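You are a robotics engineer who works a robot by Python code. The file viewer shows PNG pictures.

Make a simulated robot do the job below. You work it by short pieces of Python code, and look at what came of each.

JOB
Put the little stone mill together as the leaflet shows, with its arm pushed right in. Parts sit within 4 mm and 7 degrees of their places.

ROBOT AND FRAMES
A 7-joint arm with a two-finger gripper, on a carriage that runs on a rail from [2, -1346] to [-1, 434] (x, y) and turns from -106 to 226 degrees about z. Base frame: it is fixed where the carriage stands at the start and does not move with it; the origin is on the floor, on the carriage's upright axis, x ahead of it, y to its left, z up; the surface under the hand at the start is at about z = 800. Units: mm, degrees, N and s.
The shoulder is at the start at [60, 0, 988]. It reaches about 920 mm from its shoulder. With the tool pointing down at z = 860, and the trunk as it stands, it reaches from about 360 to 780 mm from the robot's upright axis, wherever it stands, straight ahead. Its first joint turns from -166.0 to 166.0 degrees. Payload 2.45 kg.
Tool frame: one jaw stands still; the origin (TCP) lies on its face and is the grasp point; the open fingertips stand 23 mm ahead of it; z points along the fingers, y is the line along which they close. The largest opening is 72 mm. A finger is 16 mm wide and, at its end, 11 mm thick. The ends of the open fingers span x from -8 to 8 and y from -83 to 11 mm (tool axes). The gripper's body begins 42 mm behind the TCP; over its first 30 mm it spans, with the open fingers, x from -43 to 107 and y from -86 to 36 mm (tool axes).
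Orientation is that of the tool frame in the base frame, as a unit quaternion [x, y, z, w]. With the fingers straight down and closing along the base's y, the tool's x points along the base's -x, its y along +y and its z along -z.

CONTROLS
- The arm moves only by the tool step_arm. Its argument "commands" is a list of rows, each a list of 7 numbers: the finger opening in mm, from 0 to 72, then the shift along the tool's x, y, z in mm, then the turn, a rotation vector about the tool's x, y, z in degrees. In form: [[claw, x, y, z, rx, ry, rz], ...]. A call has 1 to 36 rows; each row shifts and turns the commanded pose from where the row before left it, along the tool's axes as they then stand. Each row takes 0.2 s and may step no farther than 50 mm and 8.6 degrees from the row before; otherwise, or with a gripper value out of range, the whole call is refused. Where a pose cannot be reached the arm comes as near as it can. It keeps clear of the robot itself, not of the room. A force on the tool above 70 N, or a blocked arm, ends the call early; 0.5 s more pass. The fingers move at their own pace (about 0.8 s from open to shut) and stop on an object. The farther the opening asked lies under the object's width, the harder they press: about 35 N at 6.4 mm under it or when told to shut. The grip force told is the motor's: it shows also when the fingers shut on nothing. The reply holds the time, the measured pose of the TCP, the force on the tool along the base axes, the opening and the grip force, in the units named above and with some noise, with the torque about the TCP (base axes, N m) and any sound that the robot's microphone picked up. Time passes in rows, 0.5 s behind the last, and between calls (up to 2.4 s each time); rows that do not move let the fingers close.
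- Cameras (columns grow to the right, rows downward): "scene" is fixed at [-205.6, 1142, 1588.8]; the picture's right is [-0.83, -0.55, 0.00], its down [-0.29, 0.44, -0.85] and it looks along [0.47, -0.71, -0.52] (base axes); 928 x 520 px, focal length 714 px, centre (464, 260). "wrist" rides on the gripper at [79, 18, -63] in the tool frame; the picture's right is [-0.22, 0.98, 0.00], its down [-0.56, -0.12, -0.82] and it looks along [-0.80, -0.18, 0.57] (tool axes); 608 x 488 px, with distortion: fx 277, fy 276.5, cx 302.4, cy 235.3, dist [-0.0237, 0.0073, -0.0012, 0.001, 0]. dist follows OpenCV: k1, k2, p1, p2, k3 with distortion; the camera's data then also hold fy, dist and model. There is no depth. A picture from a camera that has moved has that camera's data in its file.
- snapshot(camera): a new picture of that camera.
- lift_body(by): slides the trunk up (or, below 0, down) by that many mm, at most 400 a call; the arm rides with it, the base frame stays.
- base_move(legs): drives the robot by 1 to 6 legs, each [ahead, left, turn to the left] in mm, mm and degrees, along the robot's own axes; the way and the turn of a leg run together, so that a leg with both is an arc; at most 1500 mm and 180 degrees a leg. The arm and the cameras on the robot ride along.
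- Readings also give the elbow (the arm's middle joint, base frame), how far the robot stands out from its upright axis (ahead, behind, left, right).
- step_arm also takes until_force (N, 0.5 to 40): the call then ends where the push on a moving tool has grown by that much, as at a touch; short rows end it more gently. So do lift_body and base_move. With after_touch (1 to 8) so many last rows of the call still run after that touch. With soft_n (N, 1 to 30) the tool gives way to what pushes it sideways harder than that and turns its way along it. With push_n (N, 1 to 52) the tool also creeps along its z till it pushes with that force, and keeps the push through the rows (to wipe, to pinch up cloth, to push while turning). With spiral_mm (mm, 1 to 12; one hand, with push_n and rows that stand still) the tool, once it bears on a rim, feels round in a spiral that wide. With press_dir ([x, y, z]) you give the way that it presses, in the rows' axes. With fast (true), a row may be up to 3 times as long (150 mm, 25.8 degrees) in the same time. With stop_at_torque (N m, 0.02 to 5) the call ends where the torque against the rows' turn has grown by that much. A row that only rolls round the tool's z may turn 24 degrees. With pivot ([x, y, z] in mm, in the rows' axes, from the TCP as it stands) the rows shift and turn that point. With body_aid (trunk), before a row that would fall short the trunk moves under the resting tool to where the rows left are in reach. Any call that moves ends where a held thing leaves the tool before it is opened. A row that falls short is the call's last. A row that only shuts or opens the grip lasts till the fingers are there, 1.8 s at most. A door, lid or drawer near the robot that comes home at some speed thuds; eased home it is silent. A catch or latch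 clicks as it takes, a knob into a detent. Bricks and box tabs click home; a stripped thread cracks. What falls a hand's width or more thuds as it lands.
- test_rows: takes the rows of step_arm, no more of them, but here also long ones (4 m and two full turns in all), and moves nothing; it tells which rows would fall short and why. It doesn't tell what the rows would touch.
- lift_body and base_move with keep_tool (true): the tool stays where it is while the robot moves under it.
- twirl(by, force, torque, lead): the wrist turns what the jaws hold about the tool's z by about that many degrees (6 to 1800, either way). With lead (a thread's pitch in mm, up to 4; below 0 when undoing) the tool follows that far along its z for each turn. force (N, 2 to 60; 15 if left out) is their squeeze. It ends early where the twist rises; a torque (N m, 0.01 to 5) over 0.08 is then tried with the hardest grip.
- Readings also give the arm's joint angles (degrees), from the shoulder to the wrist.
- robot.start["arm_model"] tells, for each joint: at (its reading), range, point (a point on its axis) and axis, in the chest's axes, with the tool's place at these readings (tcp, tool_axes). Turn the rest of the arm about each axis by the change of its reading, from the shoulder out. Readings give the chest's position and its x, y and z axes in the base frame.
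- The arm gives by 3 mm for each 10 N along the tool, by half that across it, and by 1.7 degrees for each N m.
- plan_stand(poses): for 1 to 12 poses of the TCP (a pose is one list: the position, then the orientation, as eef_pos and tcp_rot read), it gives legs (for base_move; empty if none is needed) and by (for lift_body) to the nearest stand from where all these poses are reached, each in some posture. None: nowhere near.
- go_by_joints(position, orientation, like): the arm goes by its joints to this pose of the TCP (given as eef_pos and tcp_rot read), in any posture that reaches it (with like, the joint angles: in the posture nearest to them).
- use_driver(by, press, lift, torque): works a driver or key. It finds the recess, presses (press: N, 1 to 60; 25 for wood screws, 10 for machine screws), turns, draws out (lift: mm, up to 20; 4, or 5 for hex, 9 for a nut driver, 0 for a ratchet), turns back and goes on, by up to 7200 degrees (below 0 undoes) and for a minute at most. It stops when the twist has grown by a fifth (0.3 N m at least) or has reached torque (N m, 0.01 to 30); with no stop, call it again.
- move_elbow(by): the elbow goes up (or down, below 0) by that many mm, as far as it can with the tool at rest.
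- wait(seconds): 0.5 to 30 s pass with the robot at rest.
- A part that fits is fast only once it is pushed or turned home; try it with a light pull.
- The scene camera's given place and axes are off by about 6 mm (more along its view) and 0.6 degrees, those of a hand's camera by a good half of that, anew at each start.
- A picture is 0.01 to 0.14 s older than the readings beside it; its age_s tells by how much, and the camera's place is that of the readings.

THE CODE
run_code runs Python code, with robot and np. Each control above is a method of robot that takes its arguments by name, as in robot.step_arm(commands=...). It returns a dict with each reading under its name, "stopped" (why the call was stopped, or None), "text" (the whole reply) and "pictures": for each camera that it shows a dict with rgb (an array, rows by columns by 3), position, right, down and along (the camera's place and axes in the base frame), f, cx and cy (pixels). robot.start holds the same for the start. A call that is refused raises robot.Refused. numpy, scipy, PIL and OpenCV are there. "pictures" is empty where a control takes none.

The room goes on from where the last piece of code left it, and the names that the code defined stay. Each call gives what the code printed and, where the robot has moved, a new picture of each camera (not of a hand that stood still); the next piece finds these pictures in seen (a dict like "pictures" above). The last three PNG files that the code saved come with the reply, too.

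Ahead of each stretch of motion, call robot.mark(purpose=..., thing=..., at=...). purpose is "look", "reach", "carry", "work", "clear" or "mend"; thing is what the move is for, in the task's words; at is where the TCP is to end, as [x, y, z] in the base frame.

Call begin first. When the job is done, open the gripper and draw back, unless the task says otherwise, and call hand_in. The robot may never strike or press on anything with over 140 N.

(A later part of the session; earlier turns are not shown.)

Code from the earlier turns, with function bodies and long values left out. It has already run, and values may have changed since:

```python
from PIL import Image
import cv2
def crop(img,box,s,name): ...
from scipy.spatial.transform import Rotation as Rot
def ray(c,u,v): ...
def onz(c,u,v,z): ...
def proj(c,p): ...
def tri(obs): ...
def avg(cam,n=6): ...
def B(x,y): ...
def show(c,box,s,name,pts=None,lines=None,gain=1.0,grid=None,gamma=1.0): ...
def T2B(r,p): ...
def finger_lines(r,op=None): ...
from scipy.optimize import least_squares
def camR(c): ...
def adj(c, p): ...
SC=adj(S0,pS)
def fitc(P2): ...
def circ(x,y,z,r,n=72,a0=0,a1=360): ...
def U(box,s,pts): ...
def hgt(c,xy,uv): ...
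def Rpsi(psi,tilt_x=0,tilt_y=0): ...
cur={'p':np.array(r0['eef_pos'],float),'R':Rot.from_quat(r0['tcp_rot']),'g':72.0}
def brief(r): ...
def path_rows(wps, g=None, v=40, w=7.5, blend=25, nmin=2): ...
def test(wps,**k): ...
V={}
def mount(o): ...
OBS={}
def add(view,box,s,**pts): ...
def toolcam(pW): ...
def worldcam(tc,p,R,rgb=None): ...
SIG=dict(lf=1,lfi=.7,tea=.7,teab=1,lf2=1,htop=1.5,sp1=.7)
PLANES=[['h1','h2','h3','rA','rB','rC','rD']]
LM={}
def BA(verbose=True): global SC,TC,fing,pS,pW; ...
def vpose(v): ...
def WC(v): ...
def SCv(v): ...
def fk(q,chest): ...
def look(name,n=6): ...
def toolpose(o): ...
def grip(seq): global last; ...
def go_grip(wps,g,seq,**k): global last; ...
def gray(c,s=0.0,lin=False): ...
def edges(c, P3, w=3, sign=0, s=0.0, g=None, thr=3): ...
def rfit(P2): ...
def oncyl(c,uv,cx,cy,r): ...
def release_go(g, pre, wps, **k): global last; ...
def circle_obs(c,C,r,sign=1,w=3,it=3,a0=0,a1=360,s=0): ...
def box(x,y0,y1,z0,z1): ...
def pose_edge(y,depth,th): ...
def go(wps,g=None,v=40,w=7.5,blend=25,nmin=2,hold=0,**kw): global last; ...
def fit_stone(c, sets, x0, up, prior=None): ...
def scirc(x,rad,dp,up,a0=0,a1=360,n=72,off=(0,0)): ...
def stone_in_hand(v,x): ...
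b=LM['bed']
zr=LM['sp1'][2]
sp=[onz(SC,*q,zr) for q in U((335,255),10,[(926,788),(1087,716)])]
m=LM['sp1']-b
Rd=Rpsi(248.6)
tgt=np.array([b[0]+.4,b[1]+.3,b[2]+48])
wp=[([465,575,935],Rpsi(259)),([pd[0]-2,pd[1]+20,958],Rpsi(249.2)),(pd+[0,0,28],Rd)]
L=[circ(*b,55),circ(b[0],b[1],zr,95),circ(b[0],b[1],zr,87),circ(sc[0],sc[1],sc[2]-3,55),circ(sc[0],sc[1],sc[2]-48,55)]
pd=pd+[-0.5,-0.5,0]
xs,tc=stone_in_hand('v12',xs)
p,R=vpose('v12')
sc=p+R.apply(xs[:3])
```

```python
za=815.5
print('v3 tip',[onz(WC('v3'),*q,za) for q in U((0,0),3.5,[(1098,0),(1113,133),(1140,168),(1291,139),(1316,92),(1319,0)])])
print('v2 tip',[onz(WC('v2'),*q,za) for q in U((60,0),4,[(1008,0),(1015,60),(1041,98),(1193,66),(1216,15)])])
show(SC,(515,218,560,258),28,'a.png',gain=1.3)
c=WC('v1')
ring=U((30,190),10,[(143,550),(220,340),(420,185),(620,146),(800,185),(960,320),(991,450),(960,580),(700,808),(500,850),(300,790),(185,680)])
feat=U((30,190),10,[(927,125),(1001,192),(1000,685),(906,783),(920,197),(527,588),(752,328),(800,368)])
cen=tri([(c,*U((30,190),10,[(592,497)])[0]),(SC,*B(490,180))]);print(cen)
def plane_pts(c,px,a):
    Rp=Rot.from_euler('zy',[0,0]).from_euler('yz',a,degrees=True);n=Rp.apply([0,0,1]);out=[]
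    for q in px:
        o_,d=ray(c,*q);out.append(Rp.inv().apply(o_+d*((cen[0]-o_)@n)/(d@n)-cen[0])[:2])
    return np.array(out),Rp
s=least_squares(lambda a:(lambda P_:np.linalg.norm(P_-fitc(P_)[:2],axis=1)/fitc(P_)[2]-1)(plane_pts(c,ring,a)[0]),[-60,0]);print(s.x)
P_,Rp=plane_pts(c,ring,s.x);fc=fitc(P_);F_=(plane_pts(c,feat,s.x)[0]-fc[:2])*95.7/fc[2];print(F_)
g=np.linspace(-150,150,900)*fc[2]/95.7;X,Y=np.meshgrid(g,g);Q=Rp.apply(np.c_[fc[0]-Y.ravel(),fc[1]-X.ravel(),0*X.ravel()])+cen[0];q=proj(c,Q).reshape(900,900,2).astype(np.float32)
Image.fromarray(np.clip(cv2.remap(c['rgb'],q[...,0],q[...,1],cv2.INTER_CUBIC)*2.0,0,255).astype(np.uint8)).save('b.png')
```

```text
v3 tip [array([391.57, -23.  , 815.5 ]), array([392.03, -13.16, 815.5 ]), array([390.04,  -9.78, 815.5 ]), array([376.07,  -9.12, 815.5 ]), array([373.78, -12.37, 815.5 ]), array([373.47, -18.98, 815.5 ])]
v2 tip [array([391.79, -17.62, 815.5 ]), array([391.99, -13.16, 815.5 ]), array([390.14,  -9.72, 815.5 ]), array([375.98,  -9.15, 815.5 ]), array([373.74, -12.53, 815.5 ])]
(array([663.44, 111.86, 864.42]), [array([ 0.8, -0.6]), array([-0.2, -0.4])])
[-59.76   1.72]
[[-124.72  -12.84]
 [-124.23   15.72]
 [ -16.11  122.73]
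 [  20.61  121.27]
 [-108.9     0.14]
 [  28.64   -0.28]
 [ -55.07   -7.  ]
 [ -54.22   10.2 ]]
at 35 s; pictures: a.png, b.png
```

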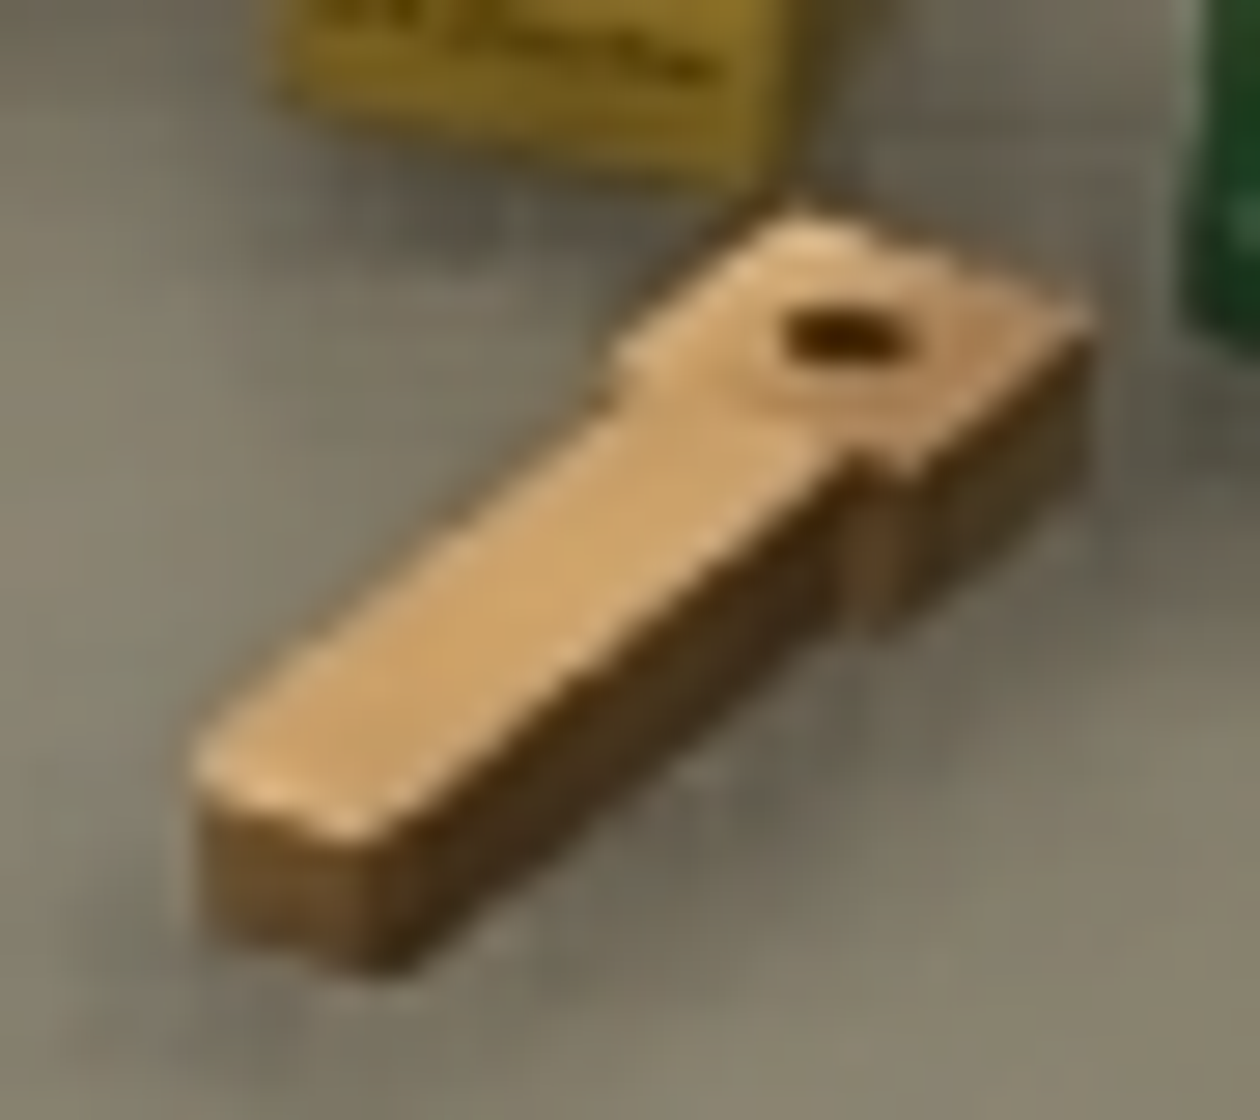

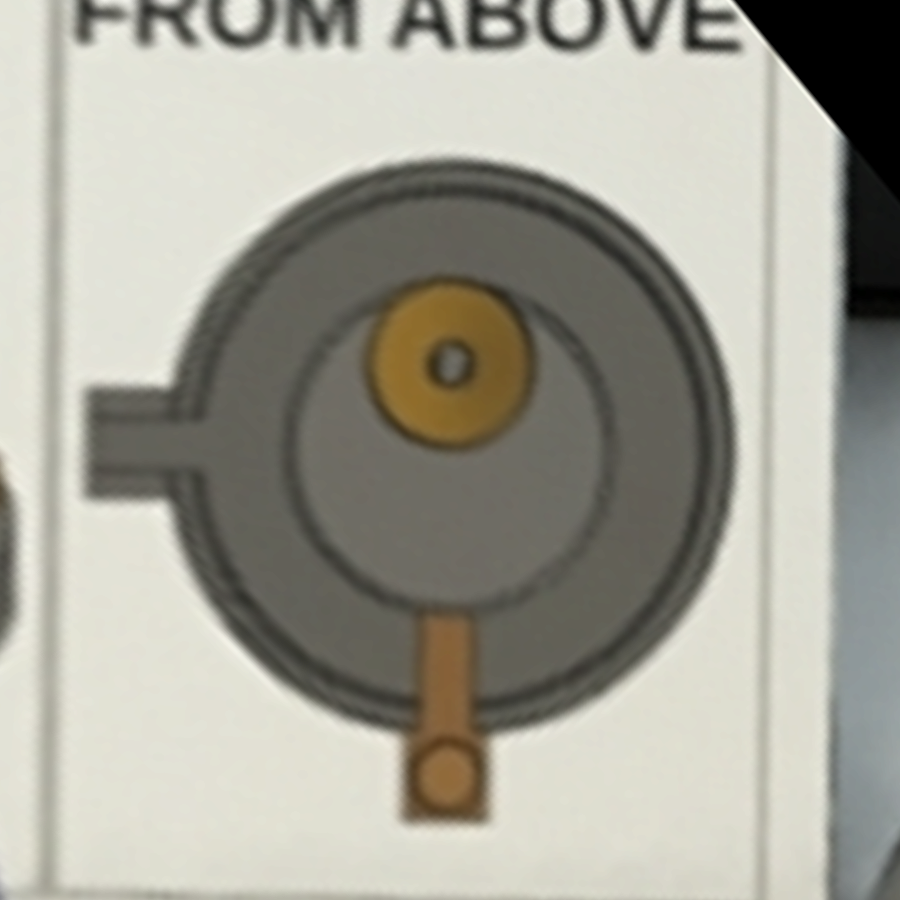

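```python
print([onz(SC,*q,za) for q in U((515,218),28,[(845,338),(800,205),(1105,315),(608,355),(910,480)])])
tip=np.array([383.05,-9.45,za]);aang=87.5
Ra=Rpsi(aang+90);pa=tip-Ra.apply([-58,-10.2,9.5])
robot.mark(purpose='clear',thing='the runner stone',at=(cur['p']+[0,0,55]).tolist())
r=robot.step_arm(commands=[[38,0,0,0.4,0,0,0],[38,0,2,0,0,0,0],[38,0,1.8,-2,0,0,0],[38,0,0,-10,0,0,0],[38,0,0,-16,0,0,0]][:0]+[[38,0,0,0.4,0,0,0],[38,0,1.5,0,0,0,0],[38,0,2.2,-0.4,0,0,0]]);brief(r)
cur['p']=cur['p']+cur['R'].apply([0,3.7,0]);cur['g']=38
wp=[(cur['p']+[0,0,58],None),([400,60,950],Rpsi(190)),(pa+[0,0,75],Ra),(pa+[0,0,40],Ra)]
test(wp)
robot.mark(purpose='reach',thing='the wooden arm',at=pa.tolist())
r=go(wp,blend=22)
o=look('v13');c=WC('v13')
def arm_lines(tip,ang,h=15,Ls=72,L=102):
    u=np.array([np.cos(np.radians(ang)),np.sin(np.radians(ang)),0]);n=np.array([-u[1],u[0],0])
    P2=[(0,7),(3.3,9),(Ls,9),(Ls,14),(L,14),(L,-14),(Ls,-14),(Ls,-9),(3.3,-9),(0,-7),(0,7)]
    T=np.array([tip-a*u+b_*n for a,b_ in P2]);return [T,T-[0,0,h]]
show(c,(200,0,400,240),6,'a.png',gain=2,lines=arm_lines(tip,aang))
show(SCv('v13'),(335,205,465,345),9,'b.png',gain=1.3)
show(c,(0,60,400,310),3.8,'c.png',gain=2,pts=[LM[k] for k in('h1','h2','h3','rC','rD','rB','rA')])
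```

```text
[array([379.23, -93.15, 815.5 ]), array([ 391.98, -110.12,  815.5 ]), array([ 363.82, -107.28,  815.5 ]), array([393.53, -80.87, 815.5 ]), array([364.85, -76.16, 815.5 ])]
t 37.0 pos [489.8, 336.6, 909.0] psi 248.7 z [0.004, 0.001, -1.0] F [0.1, -0.6, -0.6] M [0.01, 0.0, 0.01] op 38.1 ff 0.0 stop None
    joint angles: [-15.7, 42.9, 34.8, 94.7, -46.1, 60.5, -113.0]
    joints allow a turn about the tool's z of: [360.0, -70.0]
16 every row is in reach
t 40.7 pos [371.9, -66.4, 864.4] psi 177.7 z [-0.004, 0.001, -1.0] F [0.4, -0.6, -0.1] M [0.01, -0.03, 0.01] op 38.1 ff 0.1 stop None
    joint angles: [23.5, 23.9, 13.4, 141.0, -23.8, 19.4, -85.7]
    joints allow a turn about the tool's z of: [360.0, -130.0]
at 41 s; pictures: scene, wrist, a.png, b.png, c.png
```

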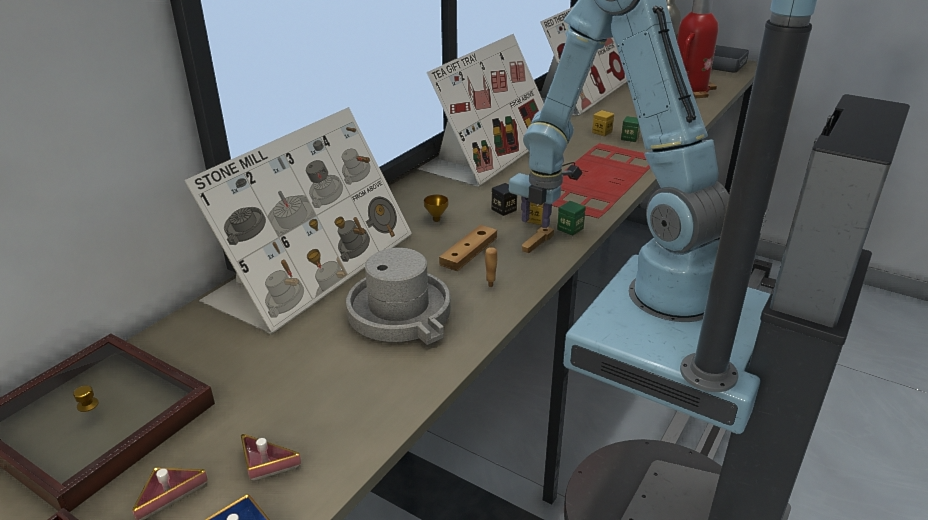

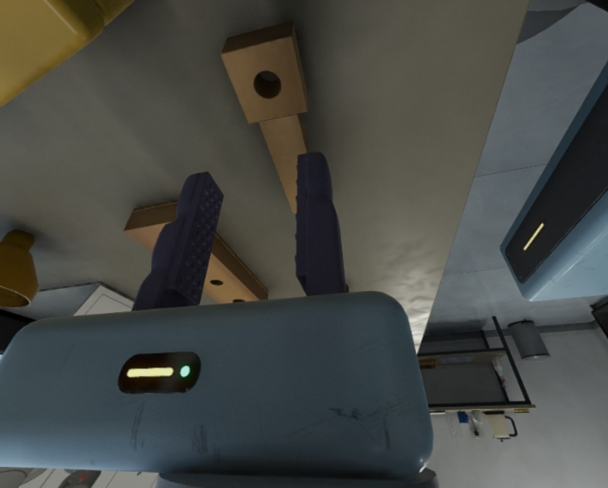

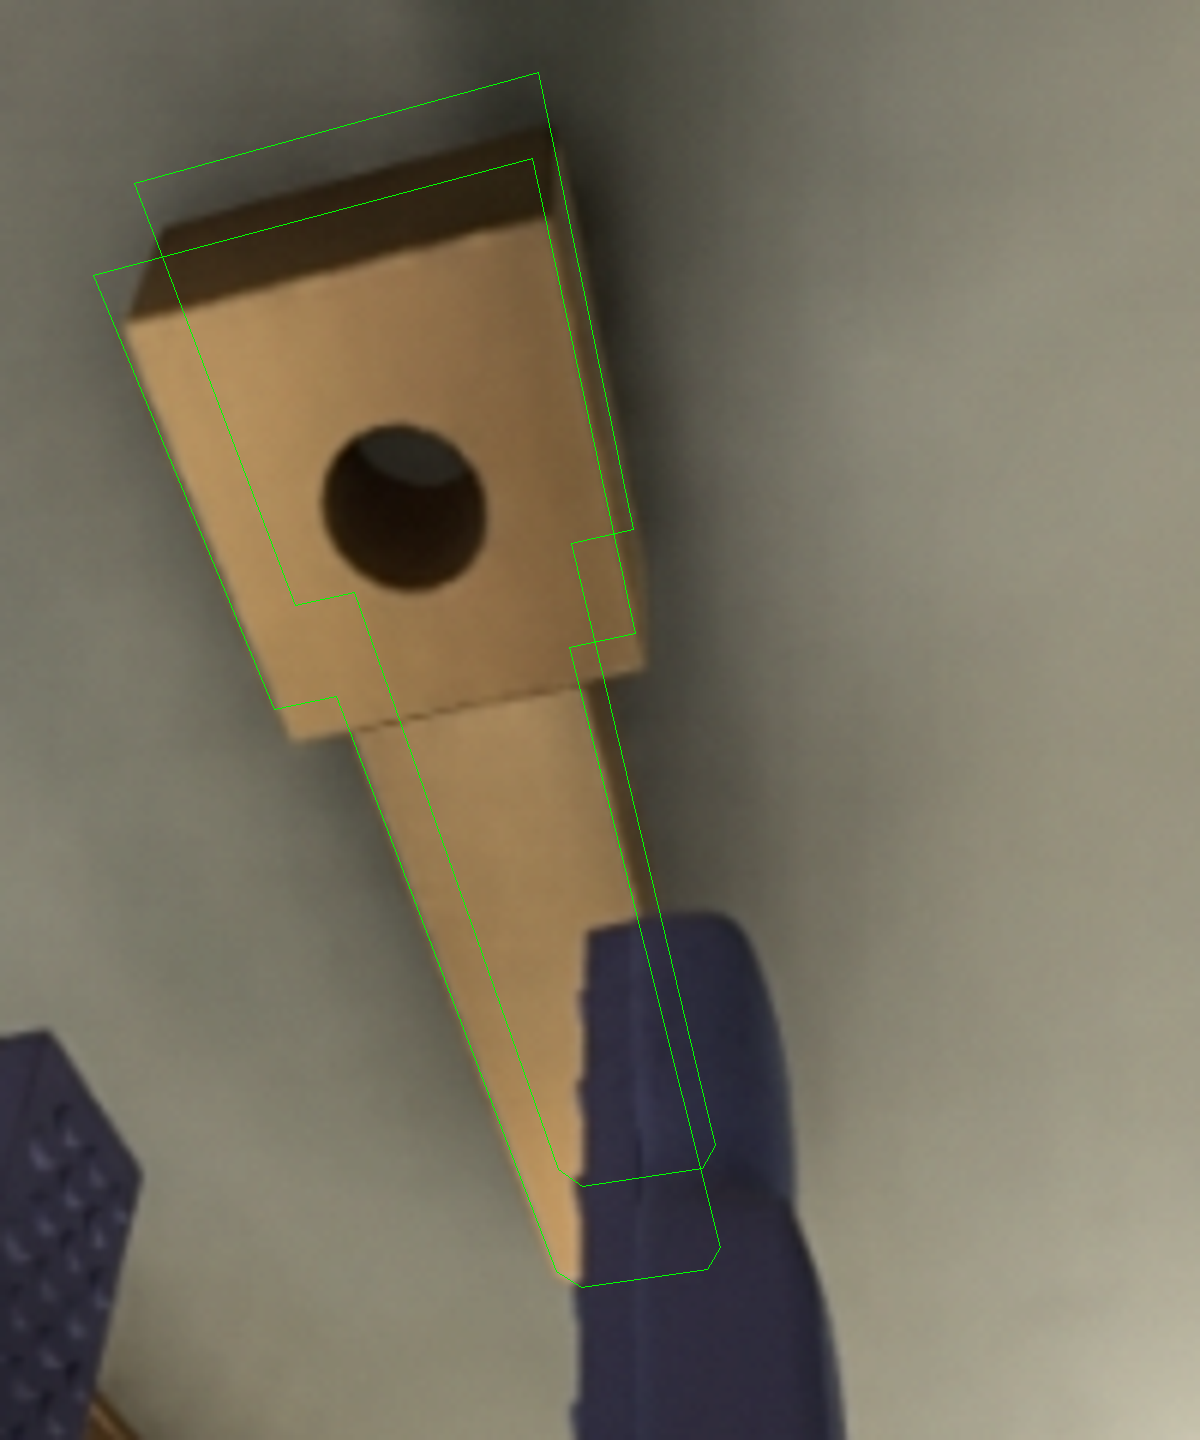

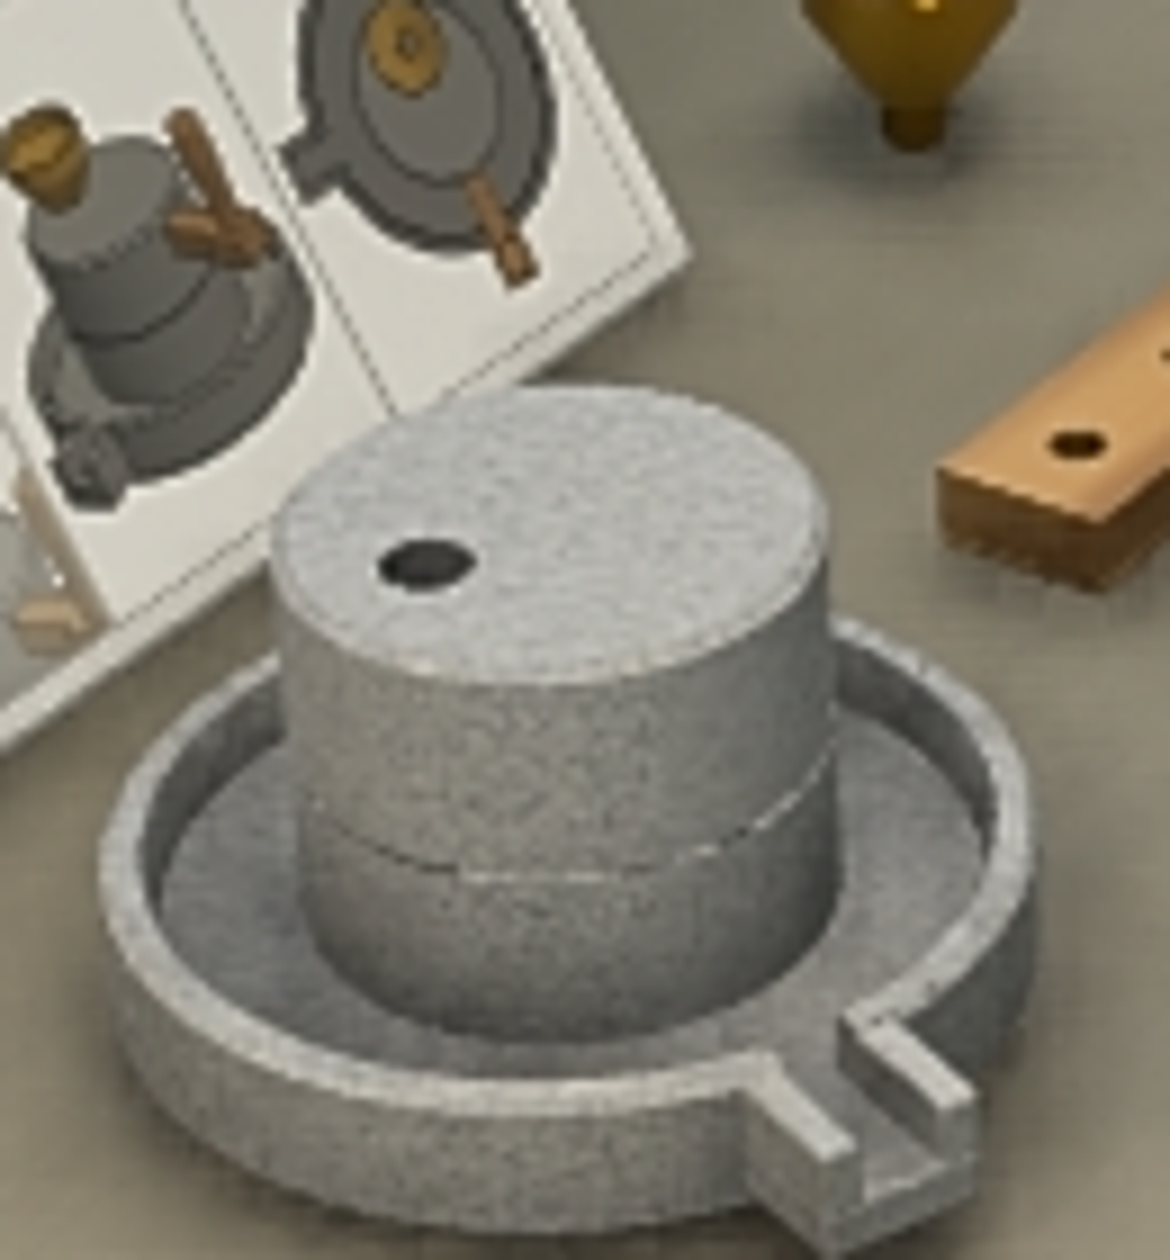

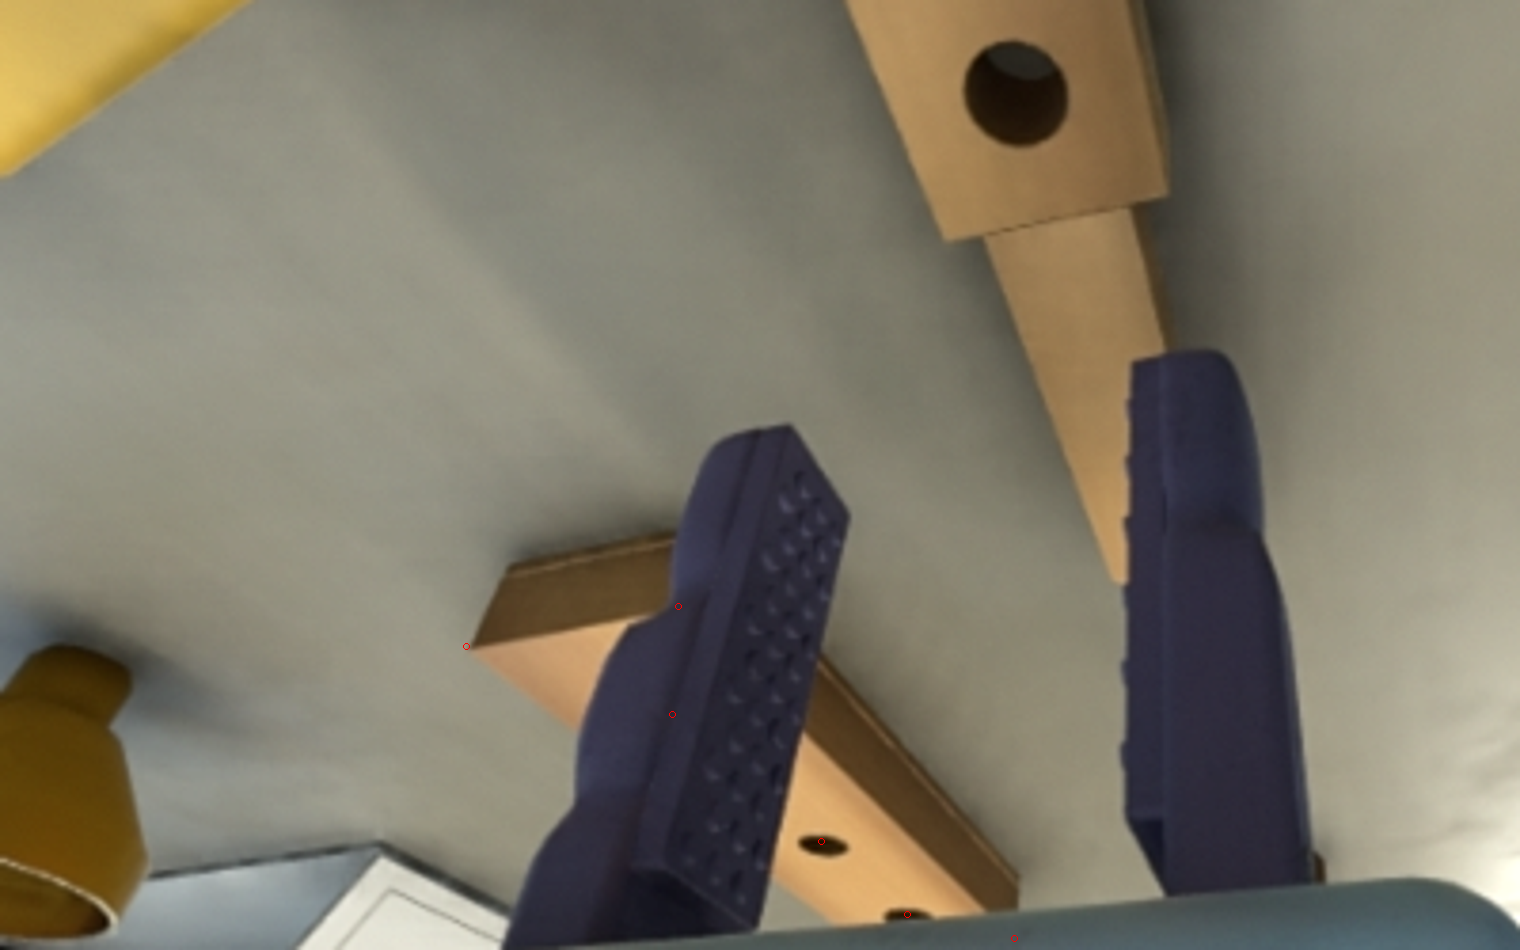

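```python
add('v13',(0,60),3.8,rA=(469,651),h2=(823,845.5),lfi=(390,890))
add('v13',(200,0),6,ah=(404,508),aA=(122,323),aB=(551,214),aC=(646,668),aD=(291,744))
add('S',(515,218),28,ah=(845,338),aA=(800,205),aB=(1105,315),aD=(608,355),aC=(910,480))
SIG.update(aA=.5,aB=.5,aC=.5,aD=.5);PLANES.append(['ah','aA','aB','aC','aD']);PLANES.append(['t1','t2'])
add('v3',(0,0),3.5,t1=(1140,168),t2=(1291,139));add('v2',(60,0),4,t1=(1041,98),t2=(1193,66));add('v1',(0,0),2.5,t1=(790,63),t2=(843,51))
BA()
c=WC('v13');p,R=vpose('v13');za=LM['ah'][2]
print('bottom corners',[hgt(c,LM[k],q) for k,q in zip(('aA','aB'),U((200,0),6,[(163,230),(556,124)]))])
C,ft,e=circle_obs(c,LM['ah'],5.3);print(ft)
for k in('ah','aA','aB','aC','aD','t1','t2'):print(k,R.inv().apply(LM[k]-p))
for q in U((200,0),6,[(354,733),(556,1272),(584,688),(640,915)]):print(R.inv().apply(onz(c,*q,za)-p))
print(p,cur['p'])
show(WC('v5'),(150,250,200,295),24,'a.png',gain=4)
show(WC('v3'),(305,0,385,60),16,'b.png',gain=2)
```

```text
cost 21.976072105053973 pS [ 2.84  1.93  1.95 -0.44  0.52  0.46] pW [ 0.82  4.58 -2.25  0.25  0.14 -0.03] sd [0.27 0.33 0.36 0.08 0.09 0.07] fing [ 7.66 23.05  0.77]
v0 [-0.06 -0.02  0.02 -0.01  0.03 -0.01]
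v1 [-0.34  0.14  0.16  0.03  0.03 -0.01]
v13 [ 0.04 -0.27 -0.23 -0.02  0.02 -0.02]
v2 [ 0.14  0.1  -0.13  0.02 -0.02  0.03]
v3 [ 0.14  0.11  0.22 -0.   -0.01  0.01]
v4 [ 0.02  0.09  0.09  0.02 -0.    0.  ]
v5 [ 0.1  -0.04 -0.08 -0.   -0.01 -0.01]
v6 [-0.07 -0.11 -0.03 -0.01  0.   -0.  ]
aA [ 392.07 -109.47  815.56] [0.43 0.4  0.72]
aB [ 364.34 -108.1   815.54] [0.38 0.41 0.72]
aC [365.83 -78.35 815.53] [0.38 0.51 0.72]
aD [393.71 -79.51 815.57] [0.44 0.5  0.72]
ah [379.03 -94.01 815.54] [0.37 0.42 0.72]
bed [475.65 304.37 862.11] [0.35 0.42 0.58]
feed [462.02 579.46 848.82] [0.43 0.42 0.56]
fun [620.5  -26.01 851.  ] [0.94 0.62 1.15]
h1 [485.13  -1.32 820.71] [0.34 0.31 0.45]
h2 [485.1   57.14 820.75] [0.36 0.42 0.45]
h3 [484.89 104.09 820.72] [0.45 0.55 0.45]
htop [379.09 137.94 883.1 ] [1.3  2.74 1.97]
lf2 [ 630.19 -226.72  801.75] [3.3  3.17 4.32]
lfi [630.19  68.38 811.53] [1.05 0.7  0.82]
pin [413.77  29.31 841.89] [0.3  0.5  0.67]
rA [506.99 -30.51 820.74] [0.36 0.31 0.45]
rB [463.18 -30.58 820.73] [0.31 0.29 0.45]
rC [463.04 128.55 820.7 ] [0.37 0.56 0.45]
rD [507.01 129.71 820.72] [0.49 0.59 0.45]
sp1 [356.12 333.36 836.09] [0.79 0.63 0.77]
t1 [390.18 -10.43 817.83] [0.28 0.83 2.38]
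t2 [376.42  -9.86 817.84] [0.36 0.84 2.37]
tea [ 515.95 -151.33  855.34] [1.29 1.3  2.45]
teab [ 501.91 -124.04  801.  ] [1.47 1.53 3.28]
bottom corners [(np.float64(800.5), array([-0.57, -0.31])), (np.float64(800.5), array([-0.13,  0.08]))]
[379.04 -93.78   5.63   0.04  90.  ]
ah [26.05 -7.91 47.63]
aA [ 40.98 -21.56  47.53]
aB [40.73  6.2  47.65]
aC [10.95  5.93 47.7 ]
aD [ 10.98 -21.98  47.56]
t1 [-57.91 -15.63  45.41]
t2 [-57.92  -1.86  45.45]
[ 10.72 -16.98  47.61]
[-54.71 -17.48  47.7 ]
[10.43  1.07 47.68]
[-10.8    0.93  47.71]
[372.37 -67.72 863.22] [370.33 -66.95 865.  ]
at 41 s; pictures: a.png, b.png
```

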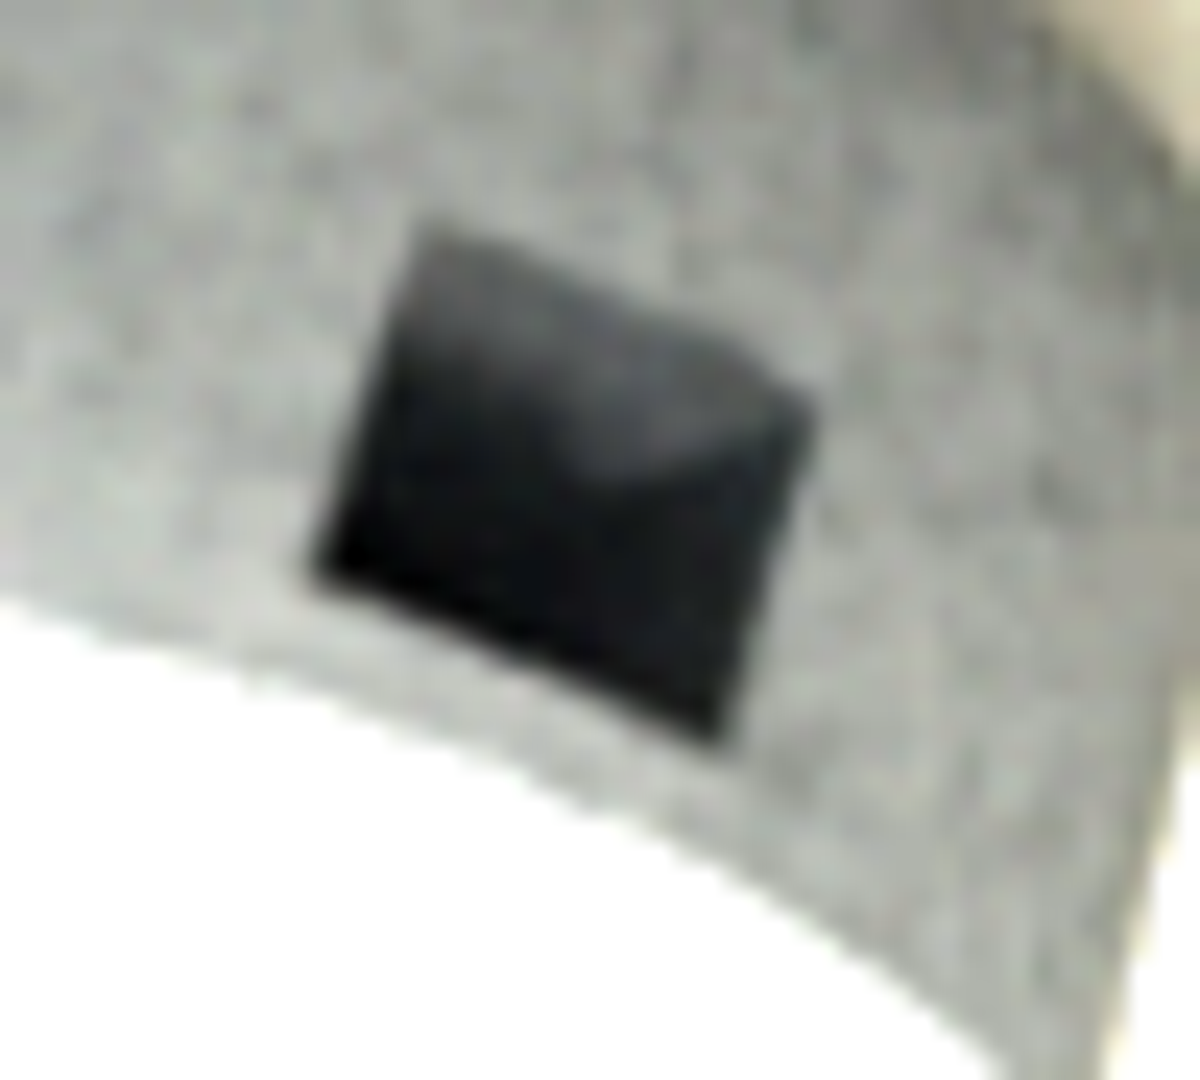

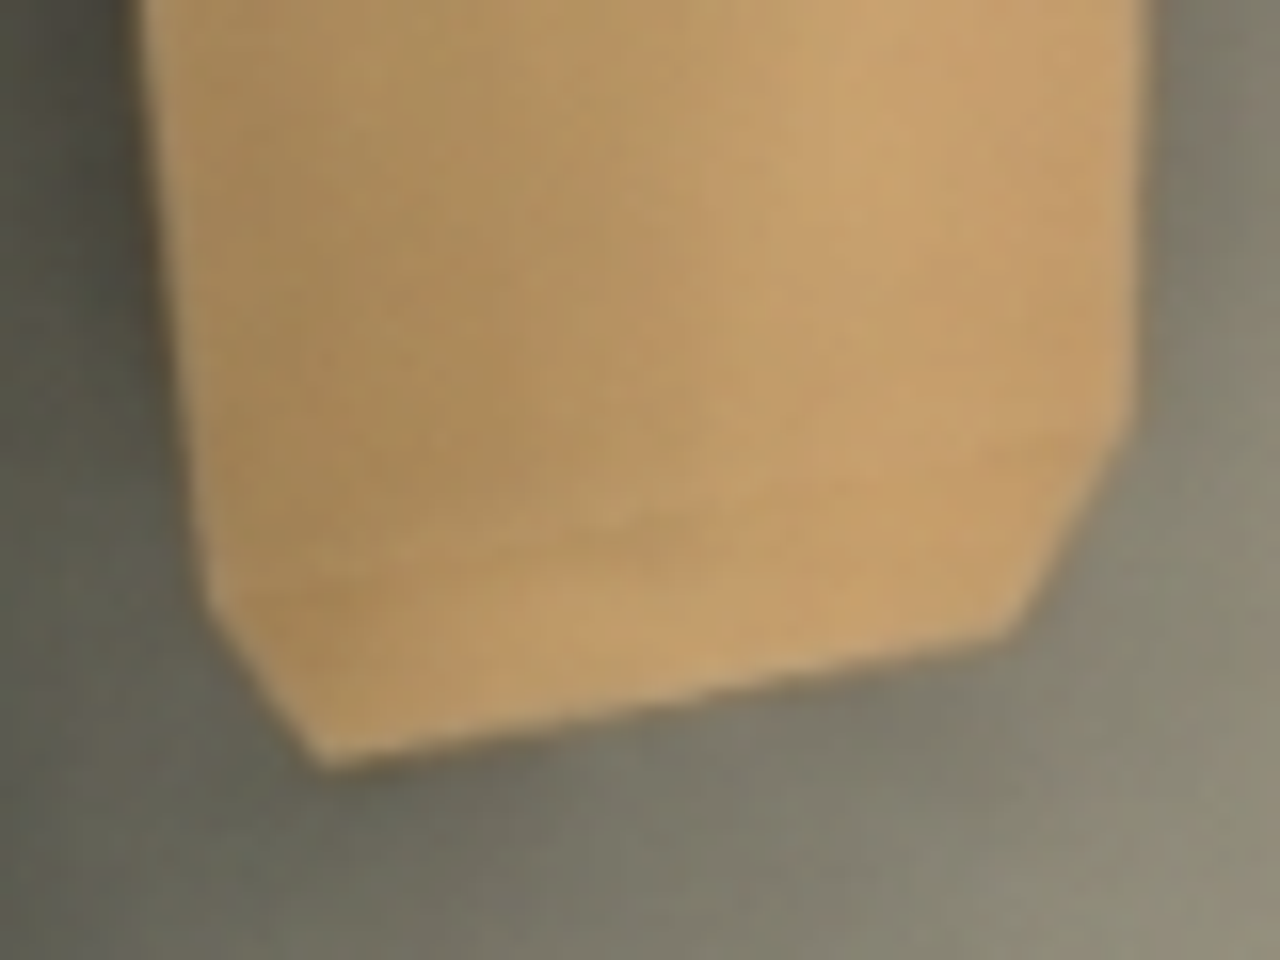

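```python
for k in list(OBS):
    if k[1] in('t1','t2'): del OBS[k]
PLANES.pop()
def sync(v):
    p,R=vpose(v);cur['p']=p.copy();return p,R
p,R=sync('v13')
Ra2=cur['R']*Rot.from_rotvec([0,0,np.radians(0.4)])
q=p+R.apply([-0.5,2.1,0])
robot.mark(purpose='reach',thing='the wooden arm',at=(q-[0,0,37.8]).tolist())
r=go_grip([(q-[0,0,14],Ra2),(q-[0,0,37.8],Ra2)],29,[22,0,0],v=14,blend=6)
o=look('v14');c=WC('v14');p,R=vpose('v14');print(p,cur['p'])
tc=dict(TC);tc['rgb']=c['rgb']
def arm_t(x0,y0,z0):
    P2=[(0,7),(3.3,9),(70,9),(70,14),(100,14),(100,-14),(70,-14),(70,-9),(3.3,-9),(0,-7),(0,7)]
    T=np.array([[x0+a,y0+b_,z0] for a,b_ in P2]);return [T,T+[0,0,15],circ(x0+85,y0,z0,5.6)]
show(tc,(170,40,370,280),6,'a.png',gain=2.5,lines=arm_t(-58.5,-8.6,9.8))
show(c,(0,150,300,320),5,'b.png',gain=2,pts=[LM[k] for k in('h1','h2','h3','rC','rD','rB','rA')])
```

```text
t 43.1 pos [369.5, -65.0, 826.3] psi 177.2 z [-0.003, 0.003, -1.0] F [0.7, 0.9, -0.1] M [0.0, 0.02, -0.01] op 16.7 ff 35.0 stop None
    mean force: [0.13, 0.16, -0.04]
    joint angles: [18.0, 29.7, 7.1, 142.3, -25.1, 10.6, -79.6]
    joints allow a turn about the tool's z of: [360.0, -130.0]
[369.55 -66.04 826.27] [370.29 -67.14 825.43]
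at 43 s; pictures: scene, wrist, a.png, b.png
```

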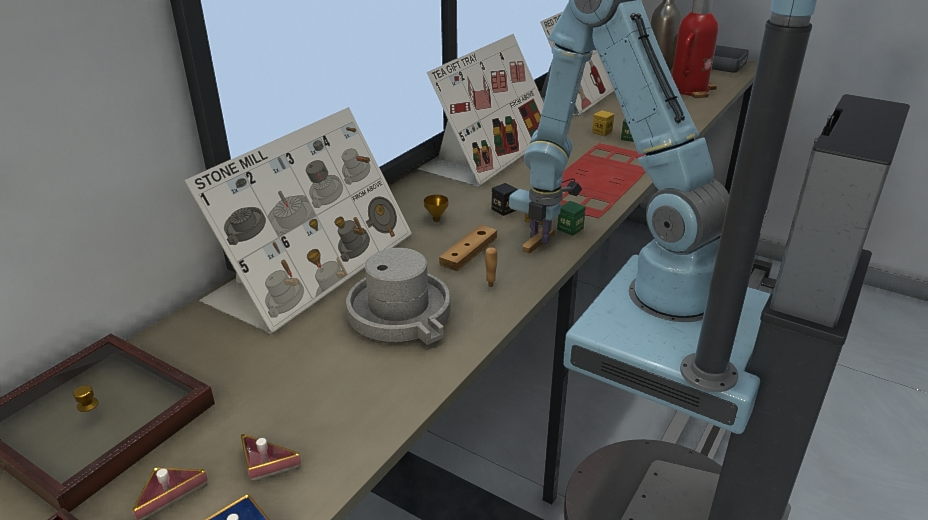

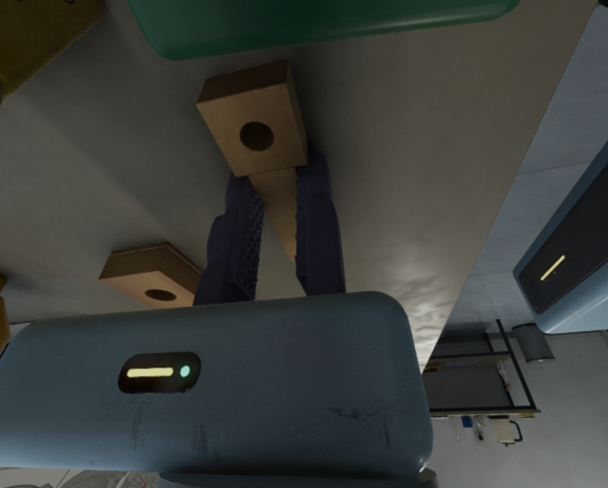

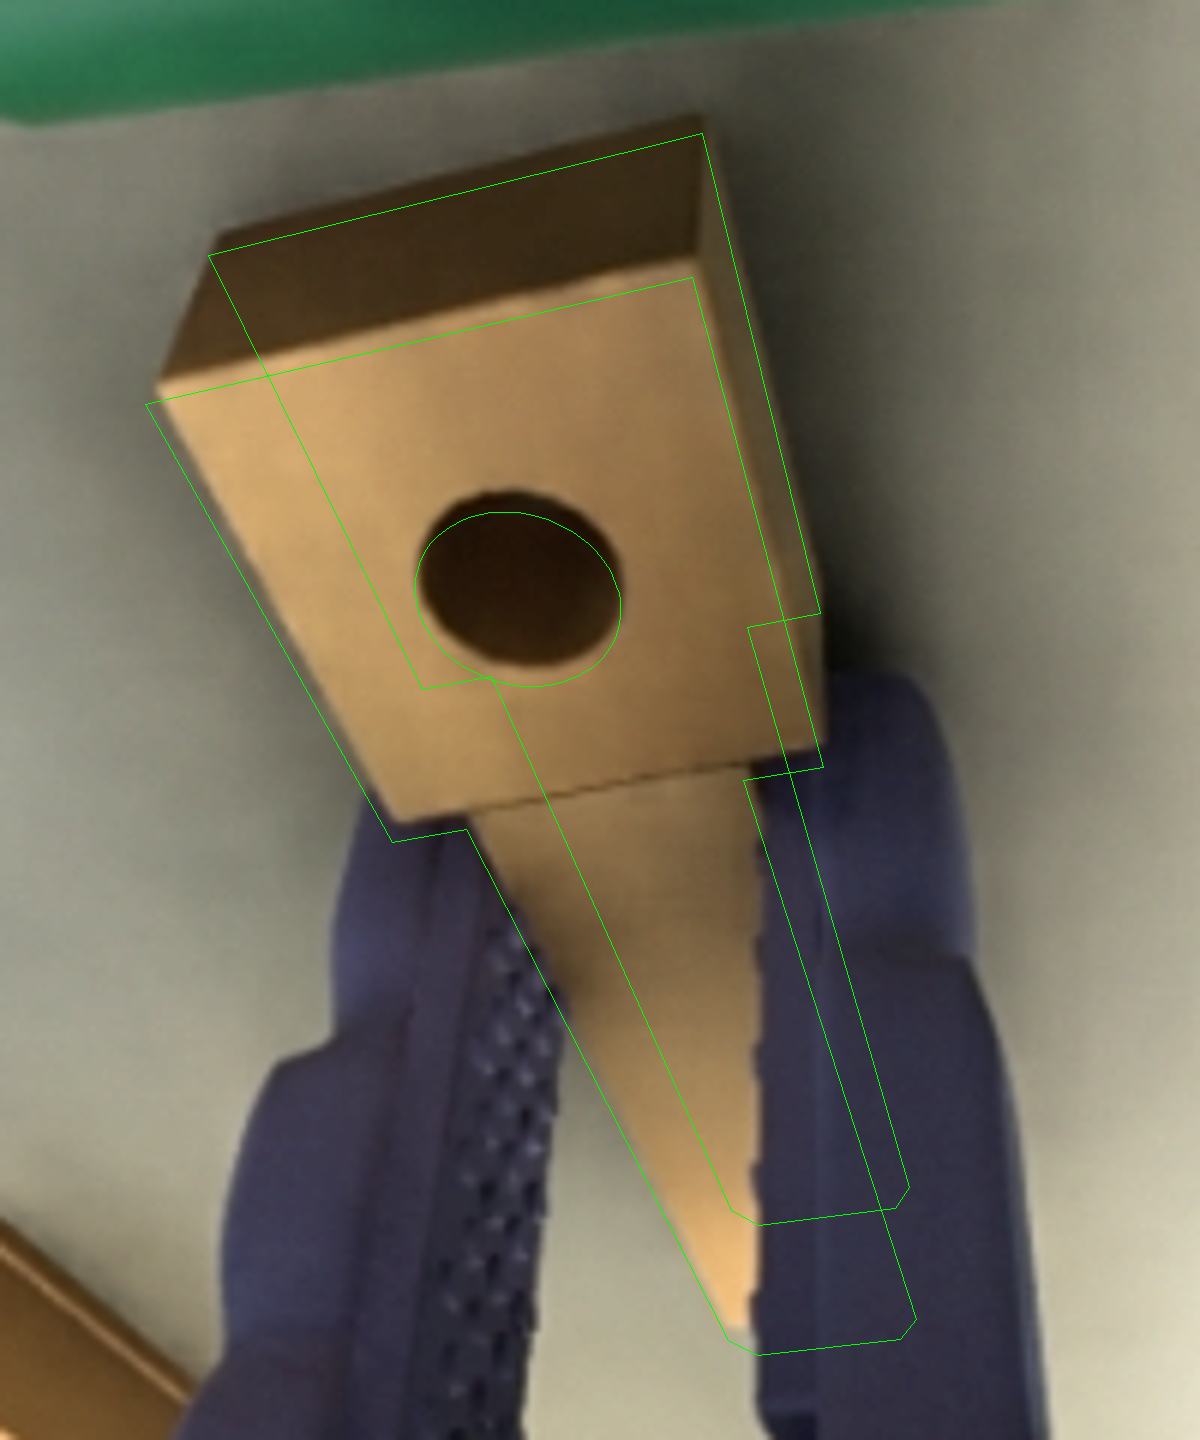

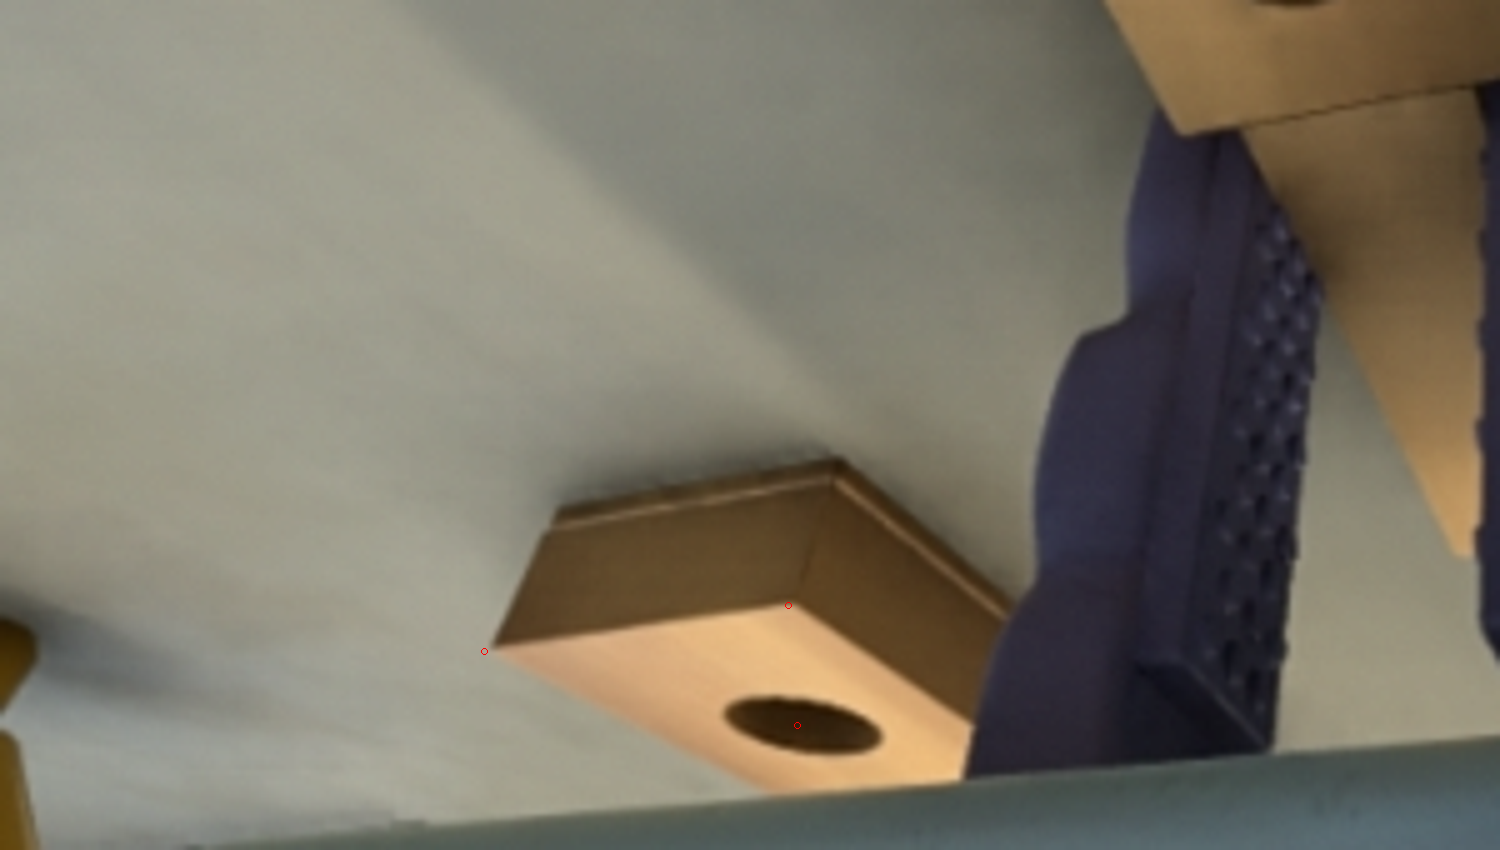

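```python
# arm frame: origin at the tip's top middle, x toward the head, z down (like the tool)
AP=np.array([[100,-14,0],[100,14,0],[70,14,0],[70,-14,0],[100,-14,15],[100,14,15],[3.3,-9,0]],float)
AE=[([100,-12,0],[100,12,0]),([98,-14,0],[73,-14,0]),([98,14,0],[84,14,0]),([100,-12,15],[100,12,15]),([42,-9,0],[6,-9,0])]
def fit_arm(v,px=None,x0=None):
    tc=dict(TC);tc['rgb']=V[v]['wrist']['rgb']
    T=lambda x,P_:Rot.from_rotvec(np.radians(x[3:])).apply(np.array(P_,float)-[58,0,0])+x[:3]
    x=np.array([0,-8.5,10,0,0,0.]) if x0 is None else x0
    if px is not None: x=least_squares(lambda x:np.r_[(proj(tc,T(x,AP))-px).ravel()/.4,x[3:]/.4],x).x
    for it in range(3):
        E=[edges(tc,T(x,np.linspace(a,b_,14)),3 if it==0 else 2,0,.5,thr=1) for a,b_ in AE];Eh=edges(tc,T(x,circ(85,0,0,5.6,30)),3,1,.5)
        def res(x):
            out=[]
            for (a,b_),e in zip(AE,E):
                if len(e)==0:continue
                A_,B_=T(x,[a,b_])-tc['position'];n=np.cross(A_,B_);n/=np.linalg.norm(n);out+=[277*ray(tc,*q)[1]@n/.5 for q in e]
            cc=proj(tc,T(x,circ(85,0,0,5.6,721)));m=cc.mean(0)
            for q in Eh:
                i=min(np.argmin(((cc-q)**2).sum(1)),719);t=cc[i+1]-cc[i];t/=np.linalg.norm(t);d=q-cc[i];out.append((d[0]*t[1]-d[1]*t[0])/.5)
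            return np.r_[out,x[3:]/[.3,1,.5]]
        s=least_squares(res,x,loss='soft_l1');x=s.x
    print('arm',x,'sd',np.sqrt(np.diag(np.linalg.inv(s.jac.T@s.jac))),'tip centre',T(x,[0,0,7.5]));return x,T,tc
xa,TA,tc=fit_arm('v14',np.array(U((170,40),6,[(154,385),(697,255),(828,744),(398,824),(217,234),(706,112),(732,1322)])))
c=SCv('v14');C,ft,e=circle_obs(c,[486,331,910.1],9.4);print('feed',C,np.degrees(np.arctan2(C[1]-sc[1],C[0]-sc[0])),np.linalg.norm((C-sc)[:2]))
ua=np.array([np.cos(np.radians(248.7)),np.sin(np.radians(248.7)),0]);sock=np.array([sc[0],sc[1],894.0])+55*ua
Ri=Rpsi(158.7);tipc=TA(xa,[0,0,7.5])
for d in([15,-32,0],[15,45,-25],[15,25,-10],[15,25,0],[12,0,-40],[20,0,-25],[30,20,-15]):
    pp=sock-Ri.apply(tipc)+Ri.apply(d);c=worldcam(TC,pp,Ri);print(d,pp,proj(c,sock+Ri.apply([[0,-9.5,8],[0,9.5,8],[0,9.5,-8],[0,-9.5,-8]])).round().tolist())
show(tc,(170,40,370,310),5,'a.png',gain=2.5,lines=[TA(xa,l) for l in arm_t(0,0,0)],grid=10)
```

```text
arm [-0.15 -8.61 11.36  0.01  0.41  0.27] sd [0.1  0.08 0.18 0.16 0.16 0.11] tip centre [-58.09  -8.88  19.28]
feed [486.48 330.85 910.1 ] 68.13438308263787 28.119389965612402
[15, -32, 0] [451.02 177.01 913.28] [[346.0, 247.0], [376.0, 244.0], [381.0, 266.0], [348.0, 269.0]]
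[15, 45, -25] [379.28 204.98 938.28] [[238.0, 231.0], [263.0, 228.0], [261.0, 246.0], [235.0, 250.0]]
[15, 25, -10] [397.91 197.71 923.28] [[262.0, 245.0], [289.0, 242.0], [288.0, 262.0], [260.0, 265.0]]
[15, 25, 0] [397.91 197.71 913.28] [[261.0, 257.0], [288.0, 254.0], [288.0, 276.0], [259.0, 279.0]]
[12, 0, -40] [422.29 191.43 953.28] [[297.0, 204.0], [322.0, 201.0], [323.0, 218.0], [296.0, 222.0]]
[20, 0, -25] [419.39 183.97 938.28] [[299.0, 227.0], [325.0, 224.0], [326.0, 242.0], [299.0, 246.0]]
[30, 20, -15] [397.12 181.92 928.28] [[276.0, 249.0], [301.0, 246.0], [301.0, 265.0], [275.0, 268.0]]
at 43 s; pictures: a.png
```

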